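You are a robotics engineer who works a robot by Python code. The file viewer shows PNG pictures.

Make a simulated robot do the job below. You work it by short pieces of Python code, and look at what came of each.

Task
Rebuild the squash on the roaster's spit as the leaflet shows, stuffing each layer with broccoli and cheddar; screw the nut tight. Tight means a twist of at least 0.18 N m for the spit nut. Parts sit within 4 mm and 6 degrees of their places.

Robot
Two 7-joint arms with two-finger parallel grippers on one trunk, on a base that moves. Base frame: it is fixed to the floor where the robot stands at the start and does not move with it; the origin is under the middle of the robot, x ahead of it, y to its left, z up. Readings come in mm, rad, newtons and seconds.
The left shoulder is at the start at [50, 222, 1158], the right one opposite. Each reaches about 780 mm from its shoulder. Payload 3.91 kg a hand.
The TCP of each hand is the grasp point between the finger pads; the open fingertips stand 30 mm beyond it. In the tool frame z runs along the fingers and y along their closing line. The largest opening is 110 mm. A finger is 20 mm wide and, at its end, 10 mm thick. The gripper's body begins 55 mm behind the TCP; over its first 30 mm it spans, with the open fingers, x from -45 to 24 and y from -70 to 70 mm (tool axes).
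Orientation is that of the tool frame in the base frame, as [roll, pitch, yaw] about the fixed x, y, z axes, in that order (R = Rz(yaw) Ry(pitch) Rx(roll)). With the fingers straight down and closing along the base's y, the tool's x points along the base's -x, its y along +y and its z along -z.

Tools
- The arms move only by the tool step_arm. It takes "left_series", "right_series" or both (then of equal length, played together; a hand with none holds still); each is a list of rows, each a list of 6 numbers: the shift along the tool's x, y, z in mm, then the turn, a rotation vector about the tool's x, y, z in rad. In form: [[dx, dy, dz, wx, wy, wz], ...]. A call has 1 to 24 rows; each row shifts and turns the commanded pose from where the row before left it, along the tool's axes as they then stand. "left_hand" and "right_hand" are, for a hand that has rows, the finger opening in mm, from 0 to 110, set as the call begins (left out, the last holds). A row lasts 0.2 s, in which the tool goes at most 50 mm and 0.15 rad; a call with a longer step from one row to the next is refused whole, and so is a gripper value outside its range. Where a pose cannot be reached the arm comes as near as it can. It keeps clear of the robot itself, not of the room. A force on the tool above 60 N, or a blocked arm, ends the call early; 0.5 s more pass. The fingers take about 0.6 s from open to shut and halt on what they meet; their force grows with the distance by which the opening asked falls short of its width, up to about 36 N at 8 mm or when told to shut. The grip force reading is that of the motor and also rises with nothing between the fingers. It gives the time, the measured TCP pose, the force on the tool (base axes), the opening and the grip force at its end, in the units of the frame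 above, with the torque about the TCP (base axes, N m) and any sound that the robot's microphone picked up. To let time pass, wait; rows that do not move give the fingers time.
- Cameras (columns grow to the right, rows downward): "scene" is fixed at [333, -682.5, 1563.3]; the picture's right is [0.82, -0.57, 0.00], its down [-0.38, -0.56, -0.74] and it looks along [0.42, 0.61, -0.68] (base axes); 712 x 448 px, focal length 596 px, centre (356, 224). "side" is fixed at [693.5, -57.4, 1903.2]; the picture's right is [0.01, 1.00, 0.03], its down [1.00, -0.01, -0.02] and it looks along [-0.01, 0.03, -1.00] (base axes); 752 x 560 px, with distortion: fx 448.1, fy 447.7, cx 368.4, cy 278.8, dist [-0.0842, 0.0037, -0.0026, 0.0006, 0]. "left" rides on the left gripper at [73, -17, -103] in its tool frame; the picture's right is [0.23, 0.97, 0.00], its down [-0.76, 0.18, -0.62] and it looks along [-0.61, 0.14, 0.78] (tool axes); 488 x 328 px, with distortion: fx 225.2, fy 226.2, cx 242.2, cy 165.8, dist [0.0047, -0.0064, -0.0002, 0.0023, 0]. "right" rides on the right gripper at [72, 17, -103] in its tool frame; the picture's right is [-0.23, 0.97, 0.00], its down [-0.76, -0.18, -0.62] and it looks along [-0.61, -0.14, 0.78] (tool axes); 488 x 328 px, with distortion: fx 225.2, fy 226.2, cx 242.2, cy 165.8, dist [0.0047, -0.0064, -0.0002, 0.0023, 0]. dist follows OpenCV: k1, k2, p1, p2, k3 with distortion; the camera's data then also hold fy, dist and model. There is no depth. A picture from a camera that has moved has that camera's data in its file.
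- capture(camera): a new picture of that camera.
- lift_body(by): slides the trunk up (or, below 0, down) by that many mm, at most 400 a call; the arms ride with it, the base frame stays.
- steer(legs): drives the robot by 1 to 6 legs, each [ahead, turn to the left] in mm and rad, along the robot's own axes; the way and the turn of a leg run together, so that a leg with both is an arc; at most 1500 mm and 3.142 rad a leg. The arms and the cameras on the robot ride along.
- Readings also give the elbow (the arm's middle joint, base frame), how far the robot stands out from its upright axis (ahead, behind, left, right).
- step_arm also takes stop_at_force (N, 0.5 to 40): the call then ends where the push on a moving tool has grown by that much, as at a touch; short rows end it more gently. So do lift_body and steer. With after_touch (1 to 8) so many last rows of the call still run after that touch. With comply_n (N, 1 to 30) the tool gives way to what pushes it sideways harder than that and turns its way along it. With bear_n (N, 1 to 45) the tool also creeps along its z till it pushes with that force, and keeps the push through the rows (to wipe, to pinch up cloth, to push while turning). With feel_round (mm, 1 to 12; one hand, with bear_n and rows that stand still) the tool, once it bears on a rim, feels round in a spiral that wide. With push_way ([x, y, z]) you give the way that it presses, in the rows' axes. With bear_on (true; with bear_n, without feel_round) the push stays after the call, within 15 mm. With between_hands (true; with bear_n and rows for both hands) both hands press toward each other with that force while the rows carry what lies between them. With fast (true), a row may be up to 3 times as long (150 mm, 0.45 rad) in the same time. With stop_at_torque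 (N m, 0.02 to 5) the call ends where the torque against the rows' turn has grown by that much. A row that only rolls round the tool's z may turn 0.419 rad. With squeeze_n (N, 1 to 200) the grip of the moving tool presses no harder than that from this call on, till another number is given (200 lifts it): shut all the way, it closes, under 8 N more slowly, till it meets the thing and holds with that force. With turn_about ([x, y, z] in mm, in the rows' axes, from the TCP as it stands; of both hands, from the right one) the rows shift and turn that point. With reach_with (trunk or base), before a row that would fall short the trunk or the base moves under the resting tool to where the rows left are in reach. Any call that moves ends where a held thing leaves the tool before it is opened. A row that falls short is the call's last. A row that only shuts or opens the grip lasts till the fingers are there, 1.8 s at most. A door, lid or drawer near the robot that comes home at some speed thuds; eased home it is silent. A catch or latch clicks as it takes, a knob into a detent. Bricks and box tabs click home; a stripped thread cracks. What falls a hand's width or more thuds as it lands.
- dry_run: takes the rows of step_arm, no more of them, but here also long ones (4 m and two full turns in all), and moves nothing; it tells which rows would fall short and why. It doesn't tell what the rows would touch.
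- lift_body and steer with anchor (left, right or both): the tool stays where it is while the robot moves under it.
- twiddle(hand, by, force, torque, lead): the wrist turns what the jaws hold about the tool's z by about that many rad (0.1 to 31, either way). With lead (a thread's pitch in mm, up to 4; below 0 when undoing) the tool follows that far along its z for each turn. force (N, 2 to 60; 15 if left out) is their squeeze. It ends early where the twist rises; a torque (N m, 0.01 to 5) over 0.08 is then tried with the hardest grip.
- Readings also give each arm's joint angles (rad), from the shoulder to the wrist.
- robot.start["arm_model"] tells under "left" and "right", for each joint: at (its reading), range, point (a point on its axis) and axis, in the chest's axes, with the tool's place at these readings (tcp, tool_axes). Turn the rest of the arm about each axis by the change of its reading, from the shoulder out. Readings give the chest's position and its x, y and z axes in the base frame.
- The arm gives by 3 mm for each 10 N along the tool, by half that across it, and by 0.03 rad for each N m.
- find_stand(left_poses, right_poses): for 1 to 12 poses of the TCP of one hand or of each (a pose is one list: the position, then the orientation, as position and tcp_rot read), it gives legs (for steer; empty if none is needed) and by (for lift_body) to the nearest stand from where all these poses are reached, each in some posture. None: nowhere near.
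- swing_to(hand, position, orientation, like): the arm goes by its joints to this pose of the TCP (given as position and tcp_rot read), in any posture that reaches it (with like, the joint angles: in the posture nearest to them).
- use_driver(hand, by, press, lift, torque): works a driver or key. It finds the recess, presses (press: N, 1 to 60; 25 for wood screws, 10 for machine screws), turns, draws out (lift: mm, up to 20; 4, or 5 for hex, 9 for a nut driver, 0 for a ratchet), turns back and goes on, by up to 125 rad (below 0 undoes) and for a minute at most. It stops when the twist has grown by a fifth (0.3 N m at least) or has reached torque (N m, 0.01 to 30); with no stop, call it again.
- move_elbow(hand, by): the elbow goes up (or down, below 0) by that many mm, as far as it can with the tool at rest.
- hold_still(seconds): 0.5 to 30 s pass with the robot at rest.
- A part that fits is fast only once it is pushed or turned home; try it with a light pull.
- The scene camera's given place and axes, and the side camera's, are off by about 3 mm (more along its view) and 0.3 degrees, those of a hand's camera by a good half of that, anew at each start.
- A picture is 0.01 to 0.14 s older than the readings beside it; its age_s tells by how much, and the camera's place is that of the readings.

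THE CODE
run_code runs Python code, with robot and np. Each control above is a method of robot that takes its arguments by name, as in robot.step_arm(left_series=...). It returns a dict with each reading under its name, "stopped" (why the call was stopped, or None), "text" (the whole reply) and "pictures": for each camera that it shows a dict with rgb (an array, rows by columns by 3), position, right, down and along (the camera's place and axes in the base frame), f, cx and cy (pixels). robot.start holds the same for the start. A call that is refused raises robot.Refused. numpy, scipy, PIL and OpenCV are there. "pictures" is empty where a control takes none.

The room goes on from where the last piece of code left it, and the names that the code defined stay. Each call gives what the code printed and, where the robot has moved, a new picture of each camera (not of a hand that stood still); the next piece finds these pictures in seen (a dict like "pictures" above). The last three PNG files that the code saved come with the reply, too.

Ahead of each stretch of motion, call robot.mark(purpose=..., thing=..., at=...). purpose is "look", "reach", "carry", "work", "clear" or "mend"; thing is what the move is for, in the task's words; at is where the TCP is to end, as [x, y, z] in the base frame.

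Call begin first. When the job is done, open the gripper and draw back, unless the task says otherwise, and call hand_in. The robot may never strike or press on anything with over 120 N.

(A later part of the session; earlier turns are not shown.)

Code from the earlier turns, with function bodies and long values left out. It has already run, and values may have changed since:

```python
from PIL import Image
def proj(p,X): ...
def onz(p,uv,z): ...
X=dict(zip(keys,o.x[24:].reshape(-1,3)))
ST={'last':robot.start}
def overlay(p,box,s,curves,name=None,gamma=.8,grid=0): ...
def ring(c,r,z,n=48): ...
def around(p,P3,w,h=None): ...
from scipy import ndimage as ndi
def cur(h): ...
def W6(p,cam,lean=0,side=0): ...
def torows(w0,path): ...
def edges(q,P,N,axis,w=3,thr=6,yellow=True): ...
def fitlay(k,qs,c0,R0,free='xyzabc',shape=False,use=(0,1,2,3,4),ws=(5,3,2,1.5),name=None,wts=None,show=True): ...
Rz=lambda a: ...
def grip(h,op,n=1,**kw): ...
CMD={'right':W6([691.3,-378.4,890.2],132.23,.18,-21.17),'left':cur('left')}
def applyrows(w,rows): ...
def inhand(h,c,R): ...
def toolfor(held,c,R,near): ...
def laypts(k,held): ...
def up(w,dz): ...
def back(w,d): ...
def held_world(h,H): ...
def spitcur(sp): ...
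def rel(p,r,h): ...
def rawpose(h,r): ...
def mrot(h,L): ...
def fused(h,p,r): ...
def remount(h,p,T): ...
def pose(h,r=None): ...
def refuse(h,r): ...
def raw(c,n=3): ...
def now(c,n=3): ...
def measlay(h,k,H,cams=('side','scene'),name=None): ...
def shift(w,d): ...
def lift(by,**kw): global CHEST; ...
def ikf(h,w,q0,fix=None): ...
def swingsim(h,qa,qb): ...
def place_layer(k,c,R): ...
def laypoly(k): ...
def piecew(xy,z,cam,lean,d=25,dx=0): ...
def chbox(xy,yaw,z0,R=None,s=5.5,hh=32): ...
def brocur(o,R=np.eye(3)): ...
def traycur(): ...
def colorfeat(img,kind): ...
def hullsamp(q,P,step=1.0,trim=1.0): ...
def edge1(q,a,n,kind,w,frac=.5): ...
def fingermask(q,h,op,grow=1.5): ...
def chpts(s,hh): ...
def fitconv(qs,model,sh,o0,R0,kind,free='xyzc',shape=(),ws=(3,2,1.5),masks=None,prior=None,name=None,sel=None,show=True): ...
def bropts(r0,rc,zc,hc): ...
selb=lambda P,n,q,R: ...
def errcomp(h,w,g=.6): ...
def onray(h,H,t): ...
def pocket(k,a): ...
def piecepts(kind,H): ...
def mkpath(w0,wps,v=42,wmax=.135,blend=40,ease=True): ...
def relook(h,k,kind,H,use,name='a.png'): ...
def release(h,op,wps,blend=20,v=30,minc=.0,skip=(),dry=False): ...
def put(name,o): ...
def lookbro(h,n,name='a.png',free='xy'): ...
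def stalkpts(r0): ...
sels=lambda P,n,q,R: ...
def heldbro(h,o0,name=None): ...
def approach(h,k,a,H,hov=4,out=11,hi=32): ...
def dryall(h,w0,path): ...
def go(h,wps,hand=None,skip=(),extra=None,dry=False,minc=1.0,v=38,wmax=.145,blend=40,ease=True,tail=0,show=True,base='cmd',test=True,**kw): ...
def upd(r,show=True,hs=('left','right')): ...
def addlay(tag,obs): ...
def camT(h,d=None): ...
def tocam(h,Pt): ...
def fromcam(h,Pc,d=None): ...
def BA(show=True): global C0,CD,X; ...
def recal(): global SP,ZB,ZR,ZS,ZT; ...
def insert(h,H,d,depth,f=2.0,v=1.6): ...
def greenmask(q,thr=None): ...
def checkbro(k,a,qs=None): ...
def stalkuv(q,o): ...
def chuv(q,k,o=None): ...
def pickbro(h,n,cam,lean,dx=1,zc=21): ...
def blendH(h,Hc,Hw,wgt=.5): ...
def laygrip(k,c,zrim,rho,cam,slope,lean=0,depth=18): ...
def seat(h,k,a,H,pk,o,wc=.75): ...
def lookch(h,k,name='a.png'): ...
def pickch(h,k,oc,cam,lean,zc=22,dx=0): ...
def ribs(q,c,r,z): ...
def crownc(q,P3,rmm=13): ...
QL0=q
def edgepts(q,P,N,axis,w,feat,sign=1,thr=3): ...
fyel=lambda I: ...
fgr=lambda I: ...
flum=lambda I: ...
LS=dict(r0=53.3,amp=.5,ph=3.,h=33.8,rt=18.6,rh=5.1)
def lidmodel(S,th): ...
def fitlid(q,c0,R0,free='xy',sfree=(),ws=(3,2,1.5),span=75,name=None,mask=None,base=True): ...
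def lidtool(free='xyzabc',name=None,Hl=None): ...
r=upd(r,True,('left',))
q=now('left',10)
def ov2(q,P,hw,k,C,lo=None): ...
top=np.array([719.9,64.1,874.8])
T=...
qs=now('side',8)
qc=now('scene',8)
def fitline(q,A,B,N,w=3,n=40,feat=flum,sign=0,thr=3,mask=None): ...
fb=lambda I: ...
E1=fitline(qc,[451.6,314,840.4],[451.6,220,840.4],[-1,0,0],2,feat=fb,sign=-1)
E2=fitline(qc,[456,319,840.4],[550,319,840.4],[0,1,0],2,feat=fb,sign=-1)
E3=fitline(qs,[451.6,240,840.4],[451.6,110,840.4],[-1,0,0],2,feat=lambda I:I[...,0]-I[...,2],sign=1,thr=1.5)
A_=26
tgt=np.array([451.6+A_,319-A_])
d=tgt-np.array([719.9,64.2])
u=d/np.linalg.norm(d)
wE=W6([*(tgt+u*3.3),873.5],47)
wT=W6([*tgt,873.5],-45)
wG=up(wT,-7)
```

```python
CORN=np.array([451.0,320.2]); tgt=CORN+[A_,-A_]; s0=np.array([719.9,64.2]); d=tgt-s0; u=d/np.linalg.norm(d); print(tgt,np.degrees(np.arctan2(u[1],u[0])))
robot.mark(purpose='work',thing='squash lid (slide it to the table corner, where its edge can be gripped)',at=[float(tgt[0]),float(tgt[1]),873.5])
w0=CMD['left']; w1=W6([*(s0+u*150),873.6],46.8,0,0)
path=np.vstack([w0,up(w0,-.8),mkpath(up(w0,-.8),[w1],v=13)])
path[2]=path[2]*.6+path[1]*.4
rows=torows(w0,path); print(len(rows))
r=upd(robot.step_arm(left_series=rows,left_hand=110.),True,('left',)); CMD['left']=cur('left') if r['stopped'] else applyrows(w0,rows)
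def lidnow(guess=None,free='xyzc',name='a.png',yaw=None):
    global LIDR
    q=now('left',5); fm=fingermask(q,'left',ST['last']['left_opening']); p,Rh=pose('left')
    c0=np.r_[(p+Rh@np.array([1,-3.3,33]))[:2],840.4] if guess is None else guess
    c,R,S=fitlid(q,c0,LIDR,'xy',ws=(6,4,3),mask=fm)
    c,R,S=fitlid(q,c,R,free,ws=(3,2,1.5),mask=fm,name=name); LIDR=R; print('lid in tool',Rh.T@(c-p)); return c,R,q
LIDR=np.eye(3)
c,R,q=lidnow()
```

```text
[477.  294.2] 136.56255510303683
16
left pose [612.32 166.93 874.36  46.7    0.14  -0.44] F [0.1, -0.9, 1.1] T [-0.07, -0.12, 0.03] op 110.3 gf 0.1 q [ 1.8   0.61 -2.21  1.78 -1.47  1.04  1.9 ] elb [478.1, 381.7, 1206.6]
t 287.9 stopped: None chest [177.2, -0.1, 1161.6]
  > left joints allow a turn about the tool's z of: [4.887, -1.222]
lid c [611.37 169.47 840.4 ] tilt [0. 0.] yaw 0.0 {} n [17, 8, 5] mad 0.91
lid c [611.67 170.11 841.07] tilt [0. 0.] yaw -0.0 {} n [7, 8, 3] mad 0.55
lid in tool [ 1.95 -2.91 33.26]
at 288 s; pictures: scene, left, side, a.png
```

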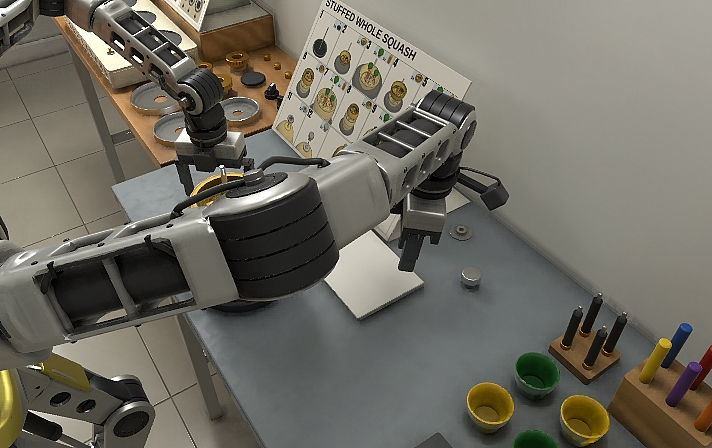

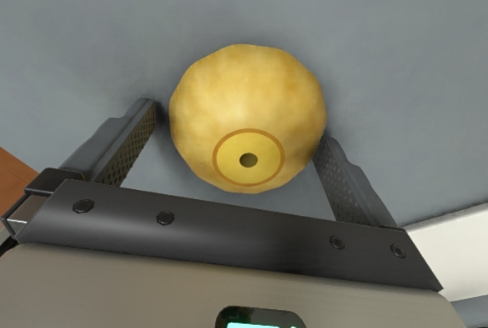

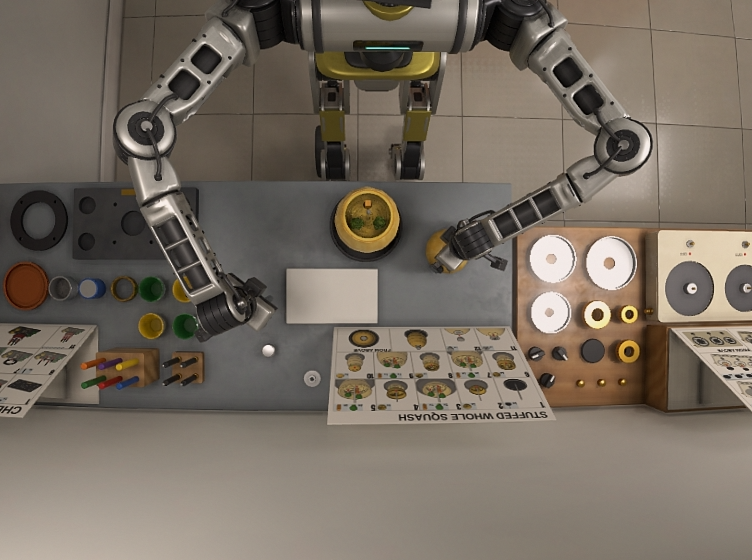

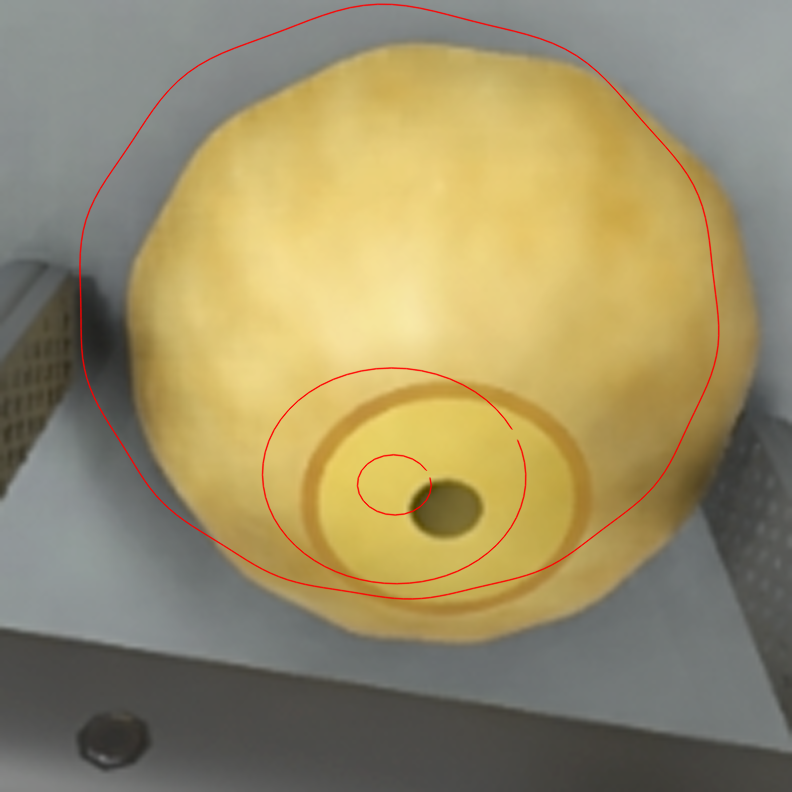

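```python
def lidinit(q,ztop=874.8):
    I=q['rgb'].astype(float); Y=fyel(I)>60; Y=ndi.binary_fill_holes(Y); lab,n=ndi.label(Y); k=lab[int(150),int(243)]
    M=ndi.binary_erosion(lab==k,iterations=6); g=ndi.gaussian_filter(I[...,1],2); g[~M]=999; j,i=np.unravel_index(g.argmin(),g.shape)
    sub=I[j-14:j+15,i-14:i+15,1]; m=sub<(sub.min()+np.percentile(sub,80))/2; cy,cx=ndi.center_of_mass(m)
    return onz(q,np.array([[i-14+cx,j-14+cy]]),ztop)[0]
def lidnow(free='xyzc',name='a.png',zb=840.4):
    global LIDR
    q=now('left',5); fm=fingermask(q,'left',ST['last']['left_opening']); p,Rh=pose('left')
    c0=lidinit(q,zb+34.45)-[0,0,34.45]
    c,R,S=fitlid(q,c0,LIDR,'xy',ws=(3,2),mask=fm)
    c,R,S=fitlid(q,c,R,free,ws=(3,2,1.5,1.5),mask=fm,name=name); LIDR=R; print('lid in tool',Rh.T@(c-p)); return c,R,q
c,R,q=lidnow()
```

```text
lid c [615.67 162.28 840.4 ] tilt [0. 0.] yaw -0.0 {} n [101, 60, 24] mad 0.26
lid c [615.7  162.32 840.49] tilt [0. 0.] yaw -0.3 {} n [98, 60, 24] mad 0.25
lid in tool [-0.95  5.36 33.92]
at 288 s; pictures: a.png
```

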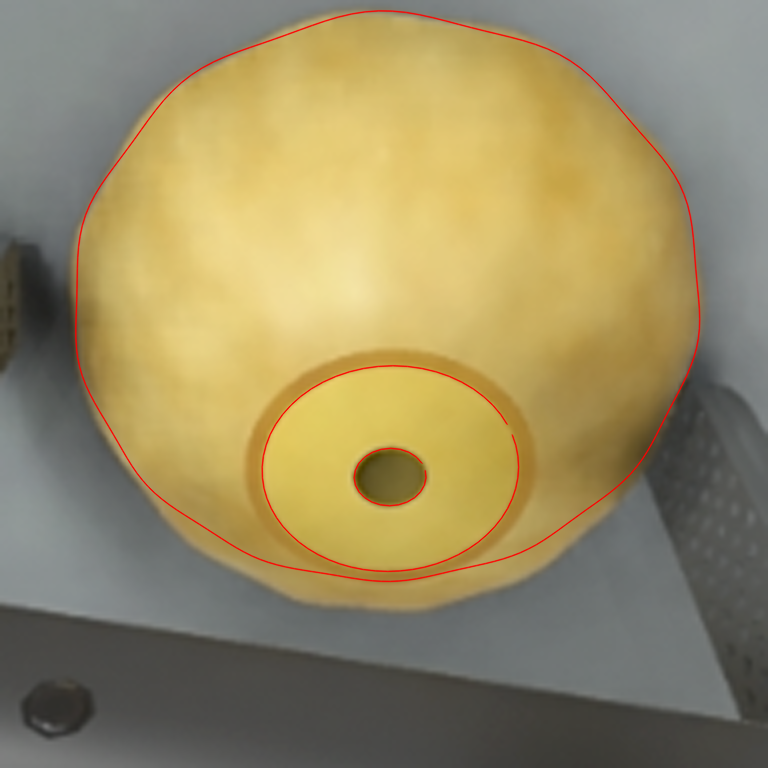

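```python
def lidphase(q,c,R,fm):
    v=R.T@(np.array(q['position'])-c); a0=np.arctan2(v[1],v[0]); th=a0+np.radians(np.arange(-70,70.1,1.)); U=np.c_[np.cos(th),np.sin(th),0*th]
    P=c+LS['r0']*U@R.T; e,n,ok=edgepts(q,P,U@R.T,R[:,2],3,fyel,-1); ij=np.round(e).astype(int); ok&=~fm[ij[:,1],ij[:,0]]
    dr=((e-proj(q,P))*n).sum(1)/((proj(q,P+U@R.T)-proj(q,P))*n).sum(1)
    A=np.c_[np.cos(12*th),np.sin(12*th),np.ones_like(th),np.cos(th),np.sin(th)]; x=np.linalg.lstsq(A[ok],dr[ok],rcond=None)[0]
    return np.degrees(np.arctan2(x[1],x[0]))/12,np.hypot(x[0],x[1])
def lidnow(free='xyz',name='a.png',zb=840.4,H=None):
    q=now('left',5); fm=fingermask(q,'left',ST['last']['left_opening']); p,Rh=pose('left')
    c,R=(lidinit(q,zb+34.45)-[0,0,34.45],np.eye(3)) if H is None else held_world('left',H)
    c,R,S=fitlid(q,c,R,'xy',ws=(3,2),mask=fm)
    ph,am=lidphase(q,c,R,fm); LS['ph']=ph; yaw=np.degrees(np.arctan2(R[1,0],R[0,0]))
    c,R,S=fitlid(q,c,R,free,ws=(3,2,1.5),mask=fm,name=name); print('rib phase (world)',round((ph+yaw+15)%30-15,1),round(am,2),'lid in tool',Rh.T@(c-p)); return c,R,q
c,R,q=lidnow(name=None)
d=tgt-c[:2]; L=np.linalg.norm(d); u=d/L; print(L,np.degrees(np.arctan2(u[1],u[0])))
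w0=CMD['left']; w1=shift(w0,[*(u*(L-40)),-.3])
r=go('left',[w1],v=14,skip=('lid','table'))
c,R,q=lidnow('xyzab')
```

```text
lid c [615.67 162.28 840.4 ] tilt [0. 0.] yaw 0.0 {} n [101, 60, 24] mad 0.25
lid c [615.72 162.51 840.73] tilt [0. 0.] yaw 0.0 {} n [101, 60, 24] mad 0.09
rib phase (world) 8.4 0.46 lid in tool [-0.8   5.25 33.67]
191.2750514496428 136.48889348645392
14 rows; clearance [('tray', (125.0, 0)), ('leaflet', (131.0, 0)), ('arm', (156.7, 0))]
left pose [501.81 272.9  875.55  46.73   0.14  -0.39] F [0.6, -0.6, 0.8] T [-0.07, -0.11, 0.03] op 110.3 gf 0.1 q [ 1.76  1.2  -2.17  2.22 -1.78  1.19  1.86] elb [349.5, 490.3, 1171.8]
t 291.0 stopped: None chest [175.9, 0.7, 1161.1]
  > left joints allow a turn about the tool's z of: [4.887, -1.047]
   to goal [ 0.54  1.41  2.25 -0.07  0.14 -0.39]  to cmd [ 0.54  1.41  2.25 -0.07  0.14 -0.39]
lid c [505.21 268.07 840.4 ] tilt [0. 0.] yaw 0.0 {} n [101, 60, 24] mad 0.45
lid c [505.22 268.36 841.49] tilt [ 0.06 -0.38] yaw 0.0 {} n [101, 60, 24] mad 0.07
rib phase (world) 8.5 0.48 lid in tool [-0.89  5.36 34.1 ]
at 291 s; pictures: scene, left, side, a.png
```

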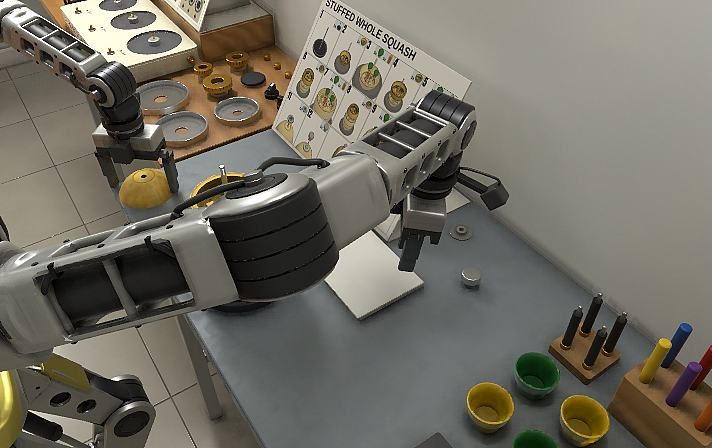

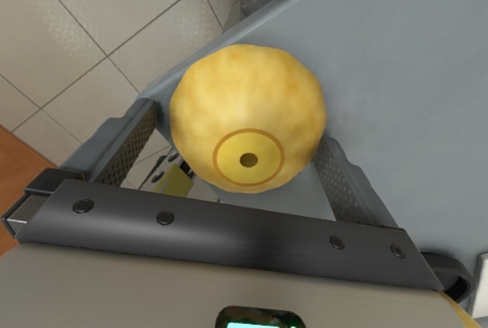

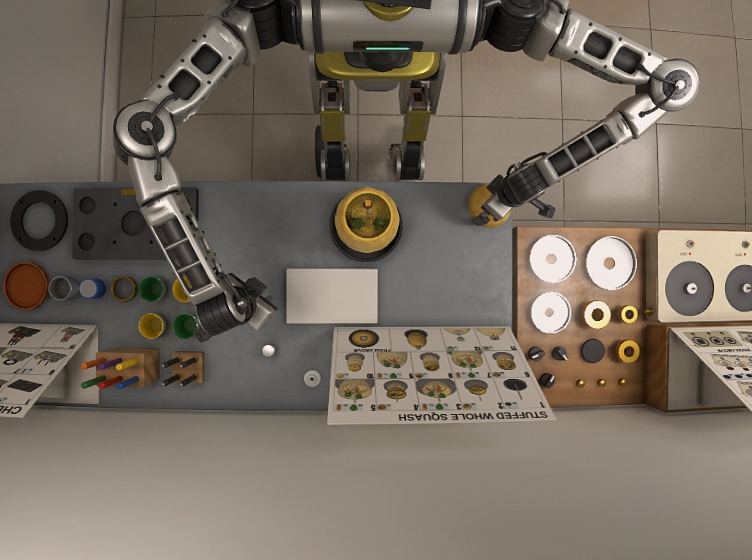

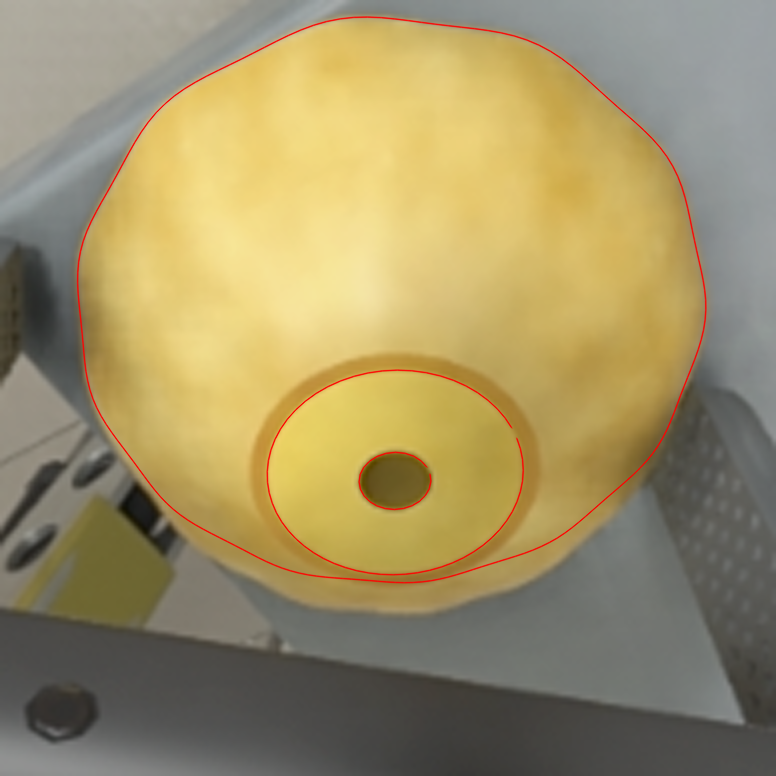

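```python
z=c[2]
Cs=[np.array([[451,200,z],[451,320.2,z],[600,319,z]]),np.array([[451,200,z],[451,320.2,z]])]
Cs=[np.linspace([451,200,z],[451,320.2,z],20),np.linspace([451,320.2,z],[600,319,z],20)]
Image.fromarray(overlay(q,(90,0,330,220),5,Cs)).save('a.png')
qc=now('scene',6); cl,Rl,_=fitlid(qc,c,np.eye(3),'xy',ws=(2,1.5),name='b.png')
```

```text
lid c [505.21 266.29 841.49] tilt [0. 0.] yaw 0.0 {} n [87, 50, 24] mad 0.1
at 291 s; pictures: a.png, b.png
```

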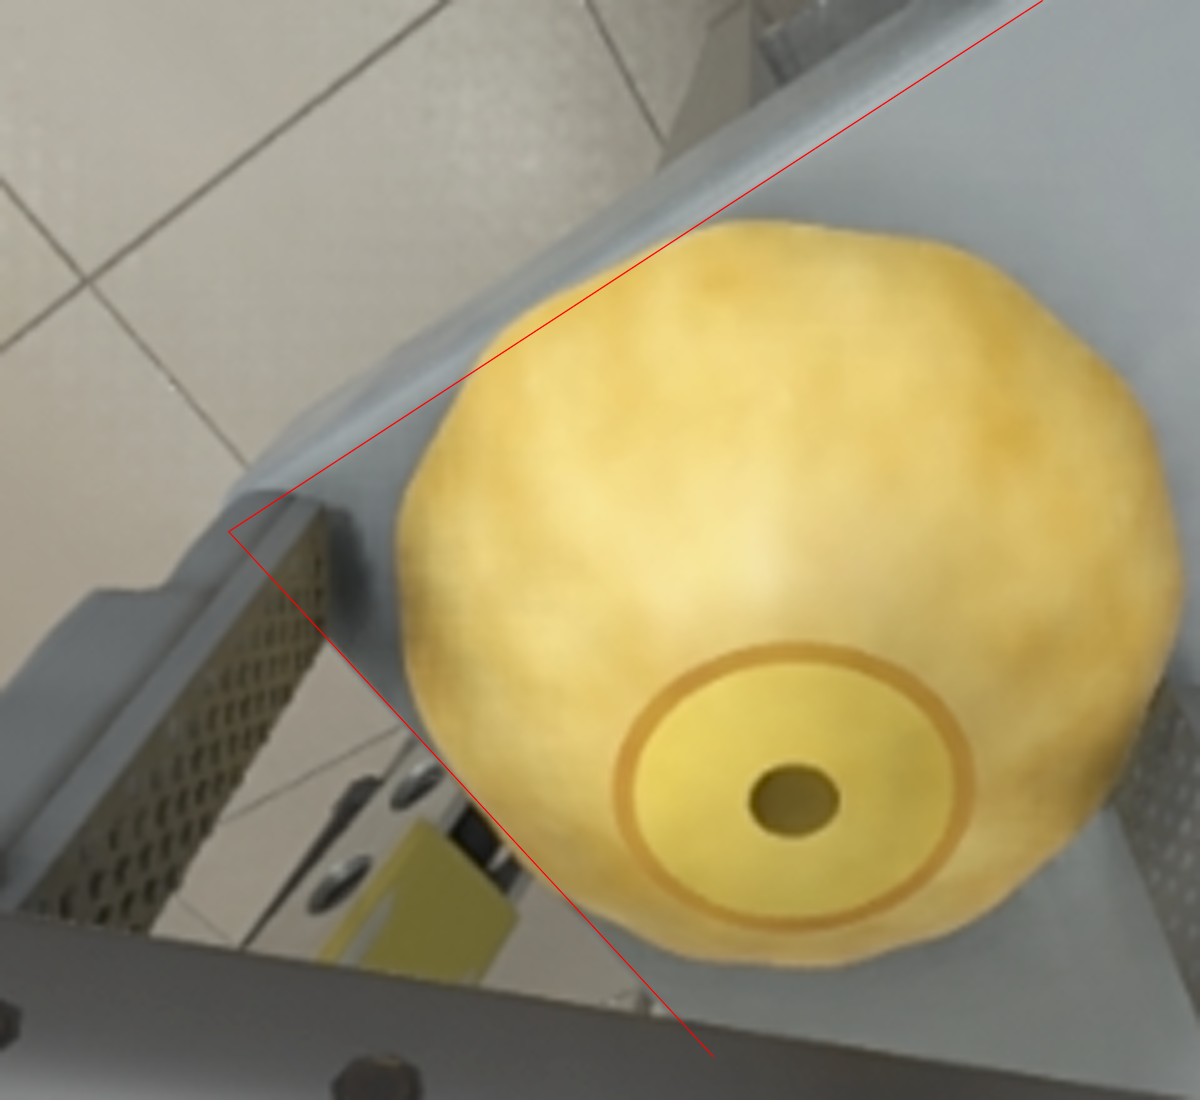

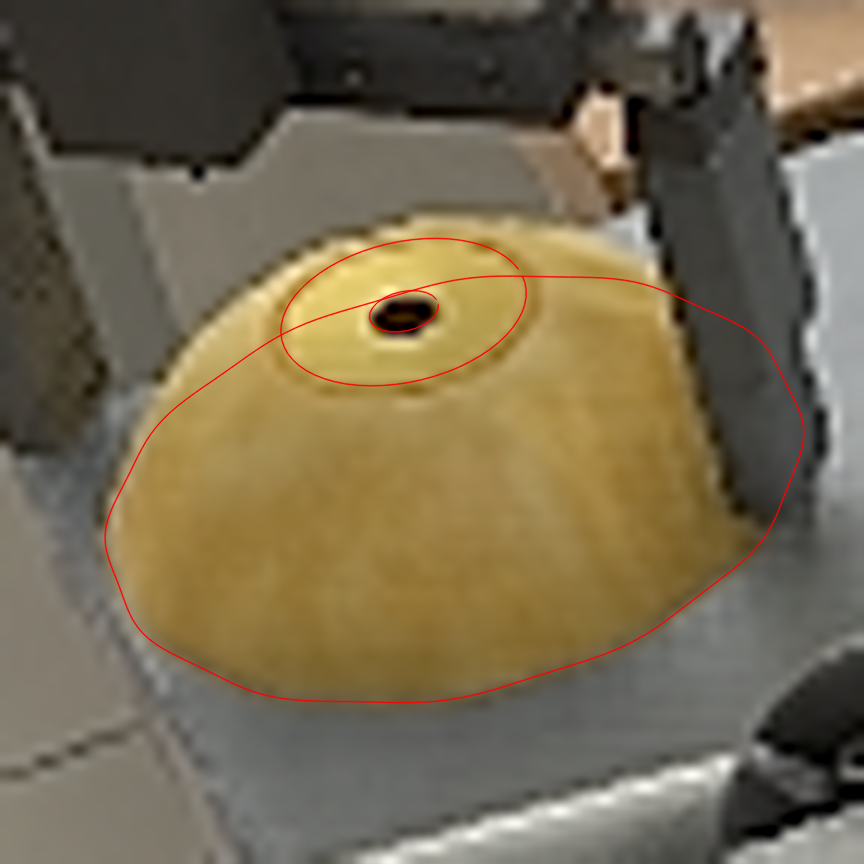

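```python
CORN=np.array([451.0,321.8]); tgt=CORN+[25.3,-25.3]
d=tgt-c[:2]; print(d)
r=go('left',[shift(CMD['left'],[d[0],d[1],-.5])],v=6,skip=('lid','table'))
c,R,q=lidnow('xyzab')
z=c[2]; Cs=[np.linspace([451,200,z],[451,321.8,z],20),np.linspace([451,321.8,z],[600,320.6,z],20)]
Image.fromarray(overlay(q,(90,0,400,220),4,Cs)).save('a.png')
```

```text
[-28.92  28.14]
8 rows; clearance [('leaflet', (239.6, 0)), ('tray', (253.1, 0)), ('arm', (258.8, 0))]
left pose [472.31 300.15 873.3   46.81   0.19  -0.21] F [0.4, -0.7, 0.8] T [-0.05, -0.11, 0.01] op 110.3 gf 0.0 q [ 1.75  1.38 -2.16  2.31 -1.82  1.25  1.77] elb [300.7, 512.1, 1158.8]
t 293.2 stopped: None chest [177.4, 0.3, 1157.0]
  > left joints allow a turn about the tool's z of: [4.712, -1.222]
   to goal [-0.04  0.52  0.5   0.01  0.19 -0.21]  to cmd [-0.04  0.52  0.5   0.01  0.19 -0.21]
lid c [475.54 296.   840.4 ] tilt [0. 0.] yaw 0.0 {} n [101, 60, 24] mad 0.16
lid c [475.47 295.93 839.63] tilt [ 0.05 -0.29] yaw 0.0 {} n [101, 60, 24] mad 0.09
rib phase (world) 8.4 0.48 lid in tool [-0.81  5.06 33.69]
at 293 s; pictures: scene, left, side, a.png
```

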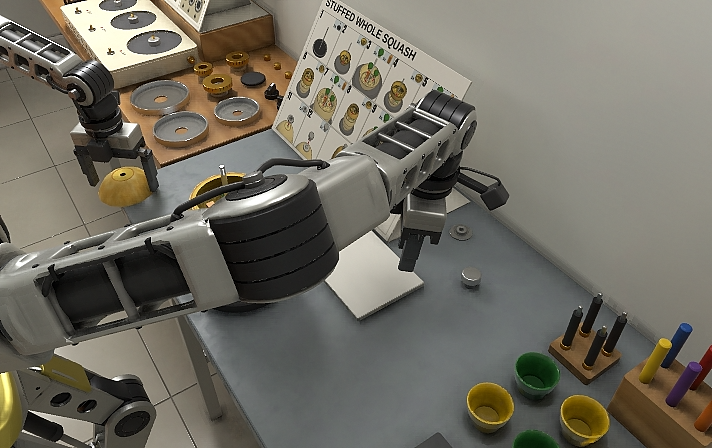

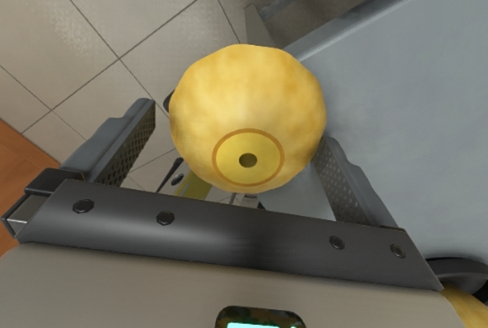

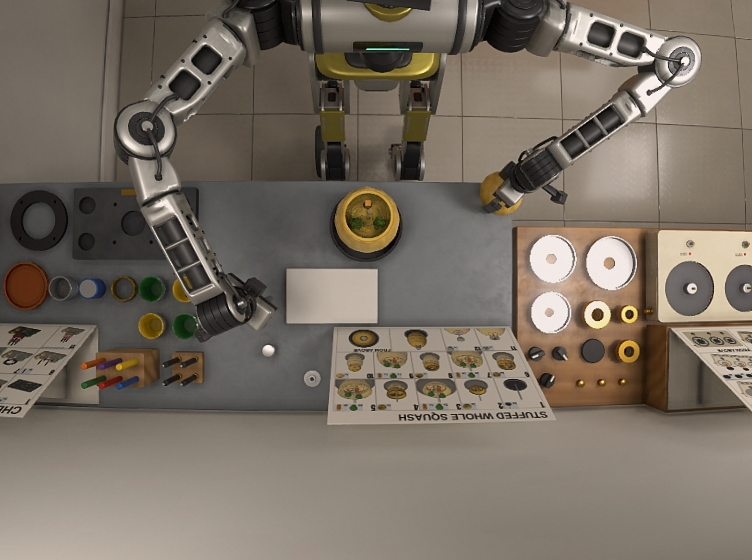

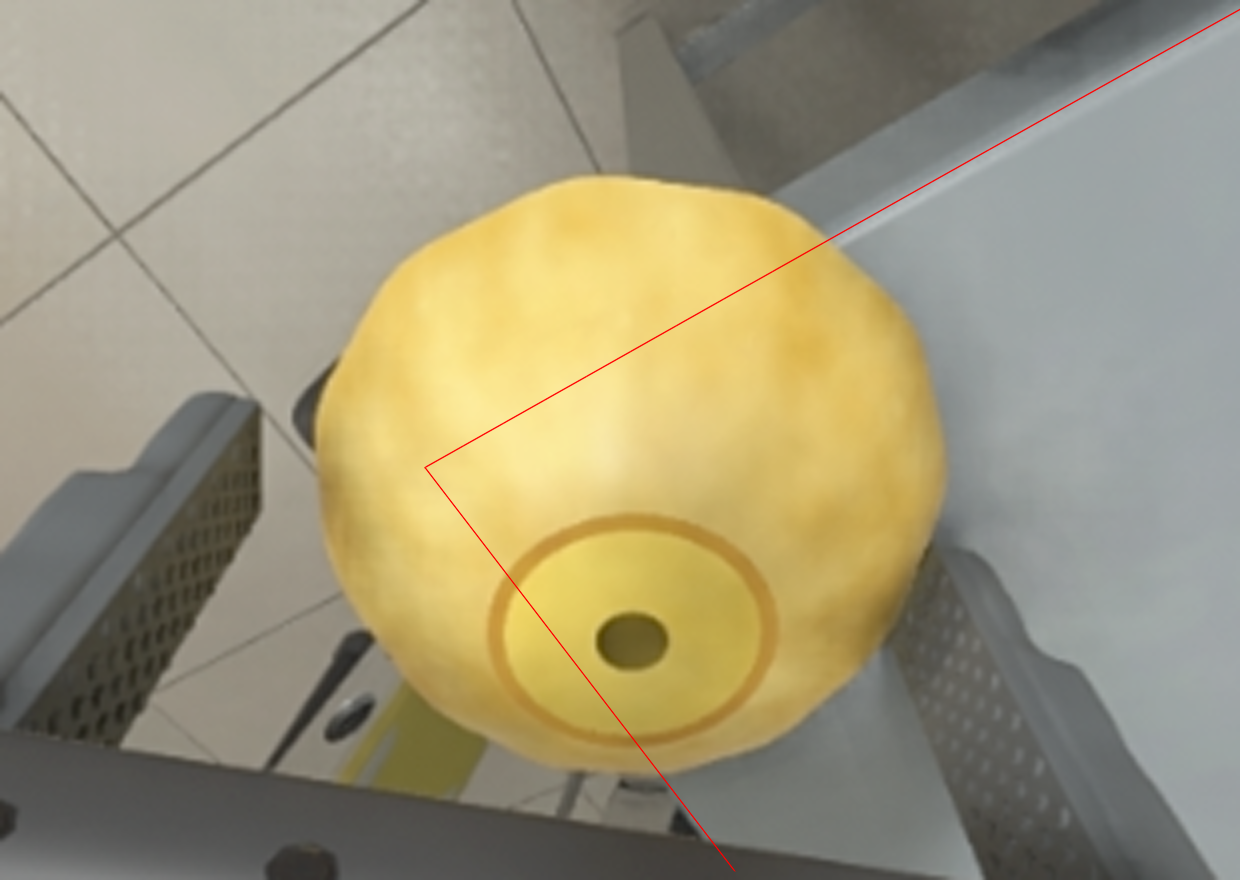

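```python
robot.mark(purpose='reach',thing='squash lid',at=[475.5,296.,867.5])
p,Rh=pose('left'); d=Rh@np.array([-.3,2.0,0])
r=go('left',[shift(CMD['left'],[d[0],d[1],.3])],v=2,skip=('lid','table'),tail=1)
c,R,q=lidnow('xyzab')
```

```text
3 rows; clearance [('leaflet', (263.6, 1)), ('tray', (284.3, 1)), ('arm', (286.2, 1))]
left pose [473.54 297.57 874.12  46.8    0.18  -0.03] F [-1.0, 0.1, -0.2] T [-0.04, -0.02, 0.02] op 110.3 gf 0.0 q [ 1.75  1.37 -2.15  2.3  -1.82  1.25  1.78] elb [299.1, 511.2, 1160.3]
t 293.9 stopped: None chest [177.5, 0.4, 1156.9]
  > left joints allow a turn about the tool's z of: [4.712, -1.222]
   to goal [-0.06 -0.47  1.02  0.    0.18 -0.03]  to cmd [-0.06 -0.47  1.02  0.    0.18 -0.03]
lid c [475.9  295.19 840.4 ] tilt [0. 0.] yaw 0.0 {} n [101, 60, 24] mad 0.2
lid c [475.93 295.33 840.74] tilt [-0.05 -0.29] yaw -0.0 {} n [101, 60, 24] mad 0.07
rib phase (world) 8.7 0.47 lid in tool [ 0.11  3.26 33.38]
at 294 s; pictures: scene, side, a.png
```

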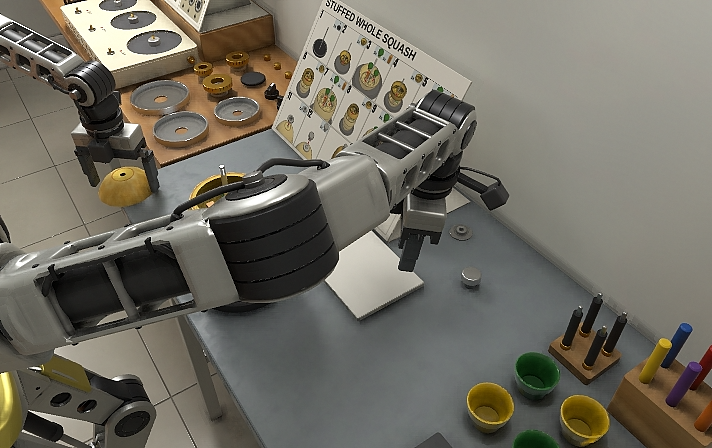

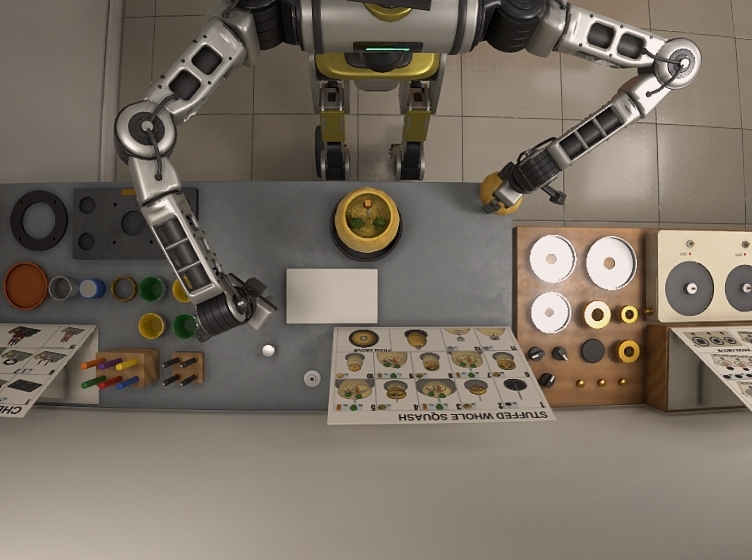

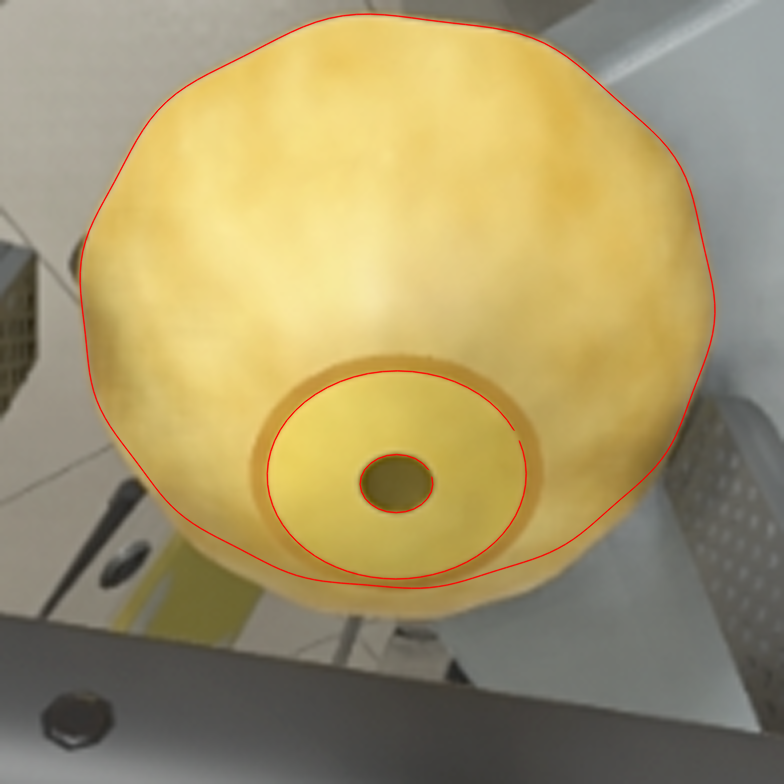

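```python
p,Rh=pose('left'); d=c-p; w0=CMD['left']
wa=shift(w0,[d[0],d[1],6]); wa[3]=30; wc_=wa.copy(); wc_[3]=-30; wd=up(wa,-5.5); wd[3]=-43.2
r=go('left',[wa,wc_,wd],v=4,wmax=.14,blend=.01,skip=('lid','table'),tail=1)
c,R,q=lidnow('xyzab')
z=c[2]; Cs=[np.linspace([451,200,z],[451,321.8,z],20),np.linspace([451,321.8,z],[600,320.6,z],20)]
p,Rh=pose('left')
for s in (1,-1):
    F=np.array([[x,s*y,30] for x,y in [(10,52.5),(10,65),(-10,65),(-10,52.5),(10,52.5)]]); Fw=p+F@Rh.T; Fw[:,2]=z; Cs.append(Fw); print(Fw[:4,:2])
Image.fromarray(overlay(q,(90,0,400,220),4,Cs)).save('a.png')
```

```text
13 rows; clearance [('leaflet', (240.7, 8)), ('tray', (274.5, 11)), ('arm', (283.5, 2))]
left pose [476.49 296.26 873.96 -43.13   0.1    0.03] F [0.8, 0.6, -0.2] T [0.04, 0.0, -0.01] op 110.3 gf 0.0 q [ 1.71  1.35 -2.12  2.29 -1.83  1.24  0.22] elb [309.6, 508.8, 1162.2]
t 296.7 stopped: None chest [176.5, -0.3, 1161.8]
  > left joints allow a turn about the tool's z of: [3.142, -2.793]
   to goal [0.5  0.46 0.36 0.07 0.1  0.03]  to cmd [0.5  0.46 0.36 0.07 0.1  0.03]
lid c [474.98 296.73 840.4 ] tilt [0. 0.] yaw 0.0 {} n [101, 60, 24] mad 0.2
lid c [475.1  296.64 840.78] tilt [-0.18  0.16] yaw 0.0 {} n [101, 60, 24] mad 0.09
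rib phase (world) 8.7 0.45 lid in tool [-1.22  0.68 33.18]
[[447.87 251.15]
 [439.32 242.03]
 [424.73 255.7 ]
 [433.27 264.82]]
[[519.65 327.78]
 [528.2  336.9 ]
 [513.6  350.58]
 [505.05 341.45]]
at 297 s; pictures: scene, left, side, a.png
```

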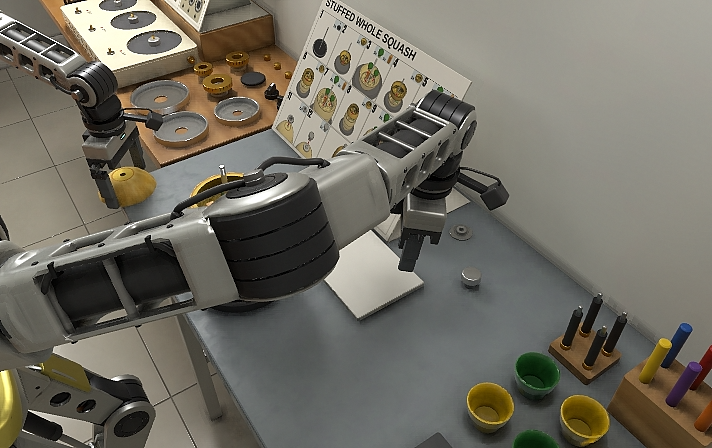

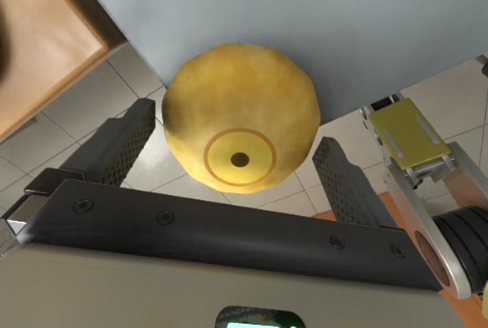

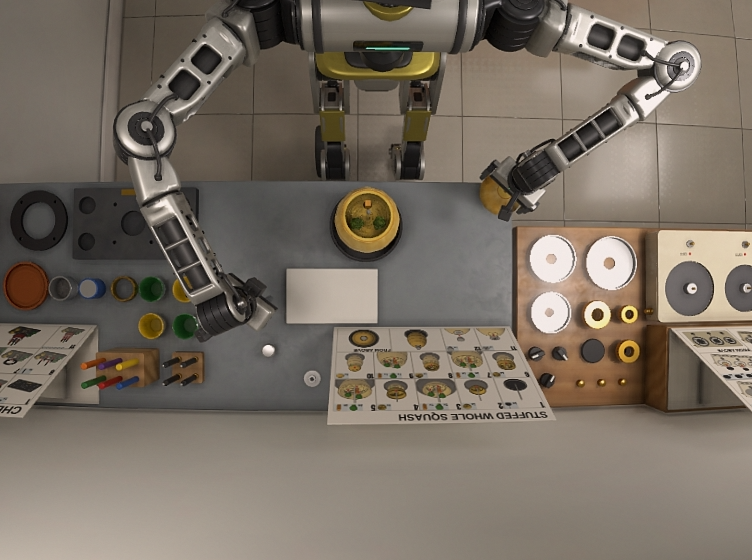

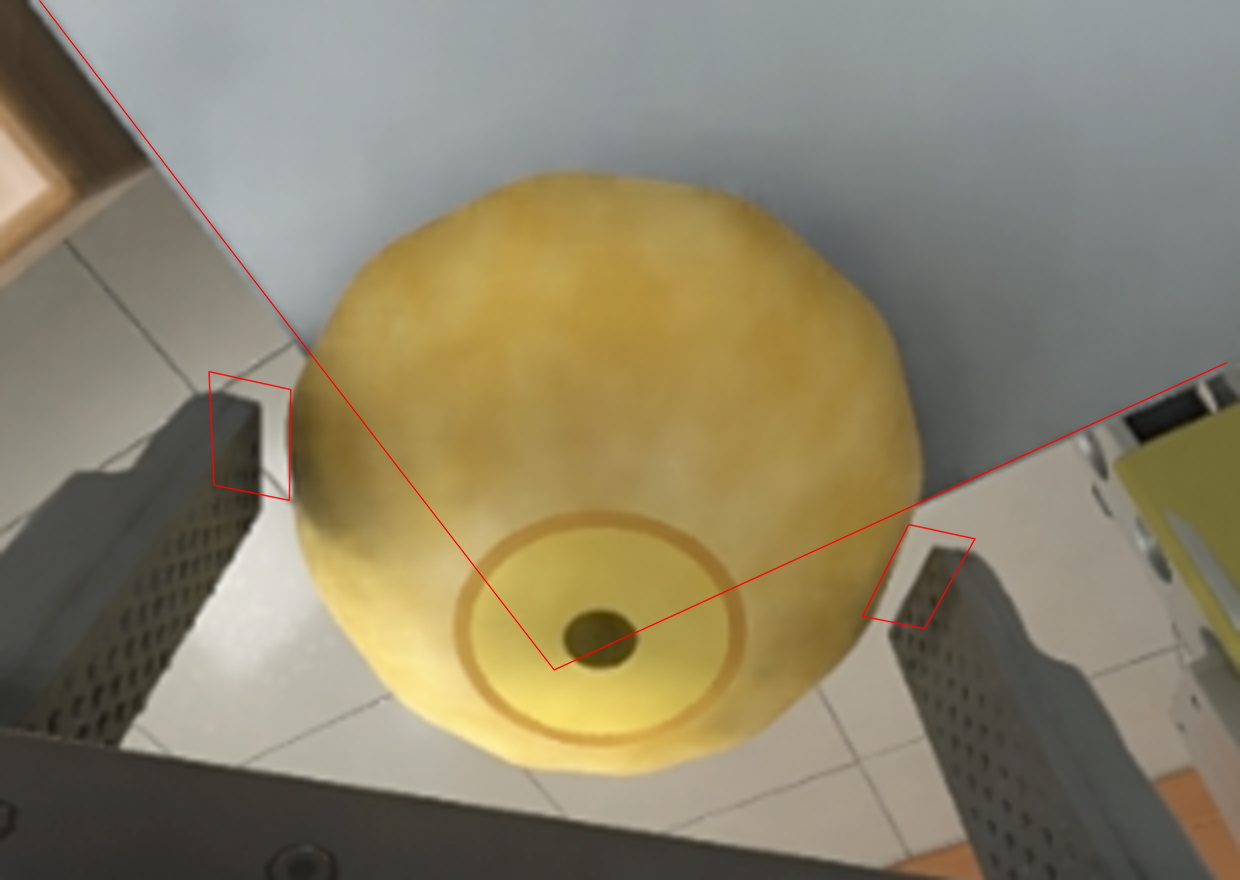

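```python
p,Rh=pose('left'); d=Rh@np.array([-1.3,.4,0]); w0=CMD['left']
w1=shift(w0,[d[0],d[1],-1.2]); w2=shift(w0,[d[0],d[1],-6.6])
r=go('left',[w1,w2],v=1.6,blend=.01,ease=False,skip=('lid','table'),stop_at_force=2.)
c,R,q=lidnow('xyzab')
```

```text
5 rows; clearance [('leaflet', (243.3, 4)), ('tray', (272.8, 4)), ('arm', (284.1, 0))]
left pose [475.8  296.7  866.97 -43.17  -0.05   0.03] F [0.6, 0.2, 0.0] T [0.0, 0.01, 0.01] op 110.3 gf 0.1 q [ 1.69  1.35 -2.13  2.29 -1.85  1.23  0.23] elb [308.5, 509.5, 1160.6]
t 298.0 stopped: None chest [176.5, -0.4, 1161.8]
  > left joints allow a turn about the tool's z of: [3.142, -2.793]
   to goal [ 1.03  0.3  -0.03  0.03 -0.05  0.03]  to cmd [ 1.03  0.3  -0.03  0.03 -0.05  0.03]
lid c [475.44 296.38 840.4 ] tilt [0. 0.] yaw 0.0 {} n [99, 60, 24] mad 0.11
lid c [475.42 296.37 840.02] tilt [-0.24  0.22] yaw 0.0 {} n [99, 60, 24] mad 0.09
rib phase (world) 8.6 0.43 lid in tool [-0.08  0.51 26.94]
at 298 s; pictures: scene, left, side, a.png
```

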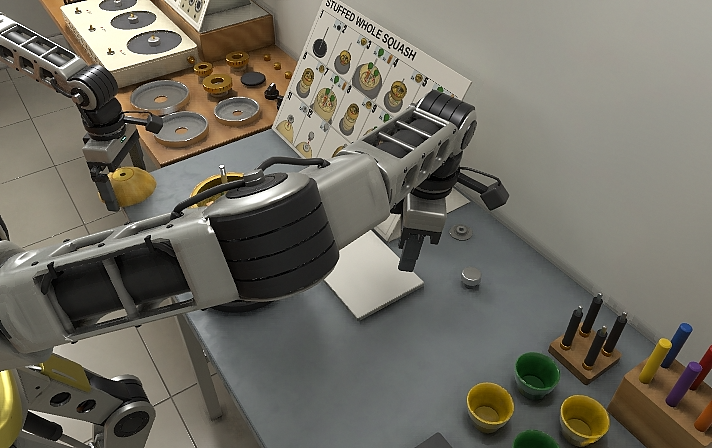

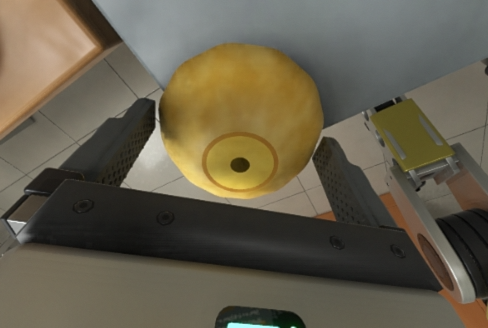

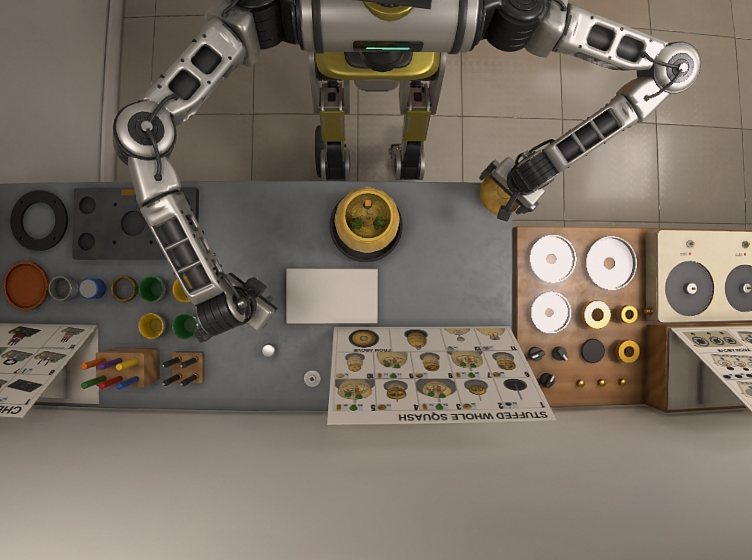

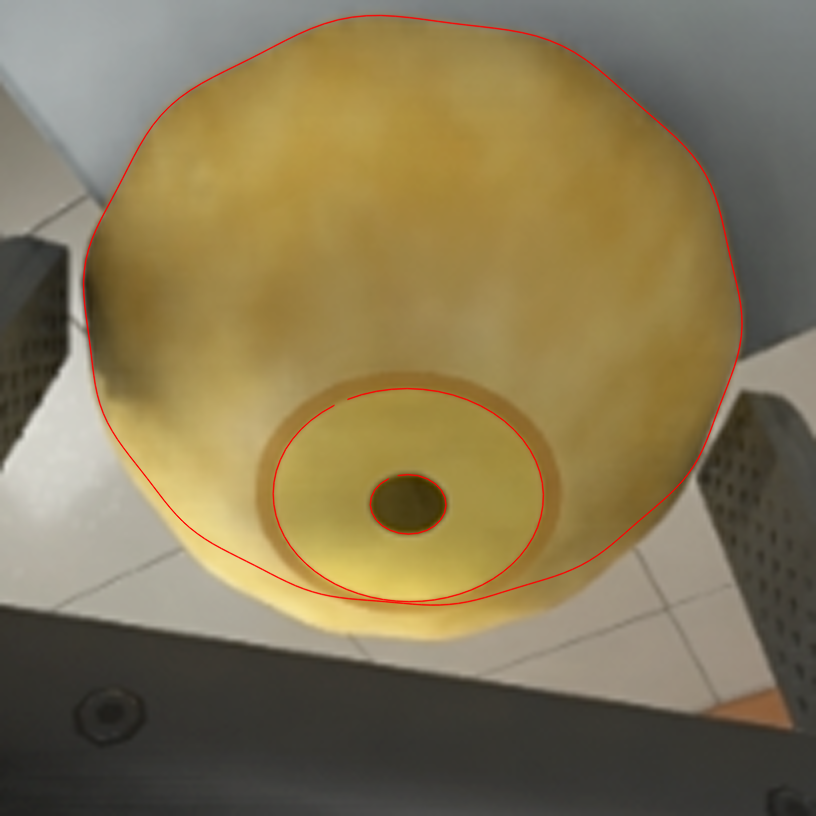

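```python
r=grip('left',0,squeeze_n=30)
c,R,q=lidnow('xyzab'); H=inhand('left',c,R); print(H[0])
```

```text
left pose [475.74 296.73 866.88 -43.17   0.03  -0.07] F [-0.4, -0.1, -0.3] T [-0.03, 0.03, 0.02] op 106.8 gf 28.8 q [ 1.69  1.35 -2.13  2.29 -1.85  1.23  0.23] elb [310.8, 510.0, 1162.2]
t 298.6 stopped: None chest [176.5, -0.3, 1161.8]
  > left joints allow a turn about the tool's z of: [3.142, -2.793]
lid c [475.48 296.48 840.4 ] tilt [0. 0.] yaw 0.0 {} n [94, 60, 24] mad 0.09
lid c [475.47 296.48 840.09] tilt [-0.26  0.18] yaw 0.0 {} n [94, 60, 24] mad 0.09
rib phase (world) 8.6 0.45 lid in tool [-0.01  0.33 26.79]
[-0.01  0.33 26.79]
at 299 s; pictures: scene, left, side, a.png
```

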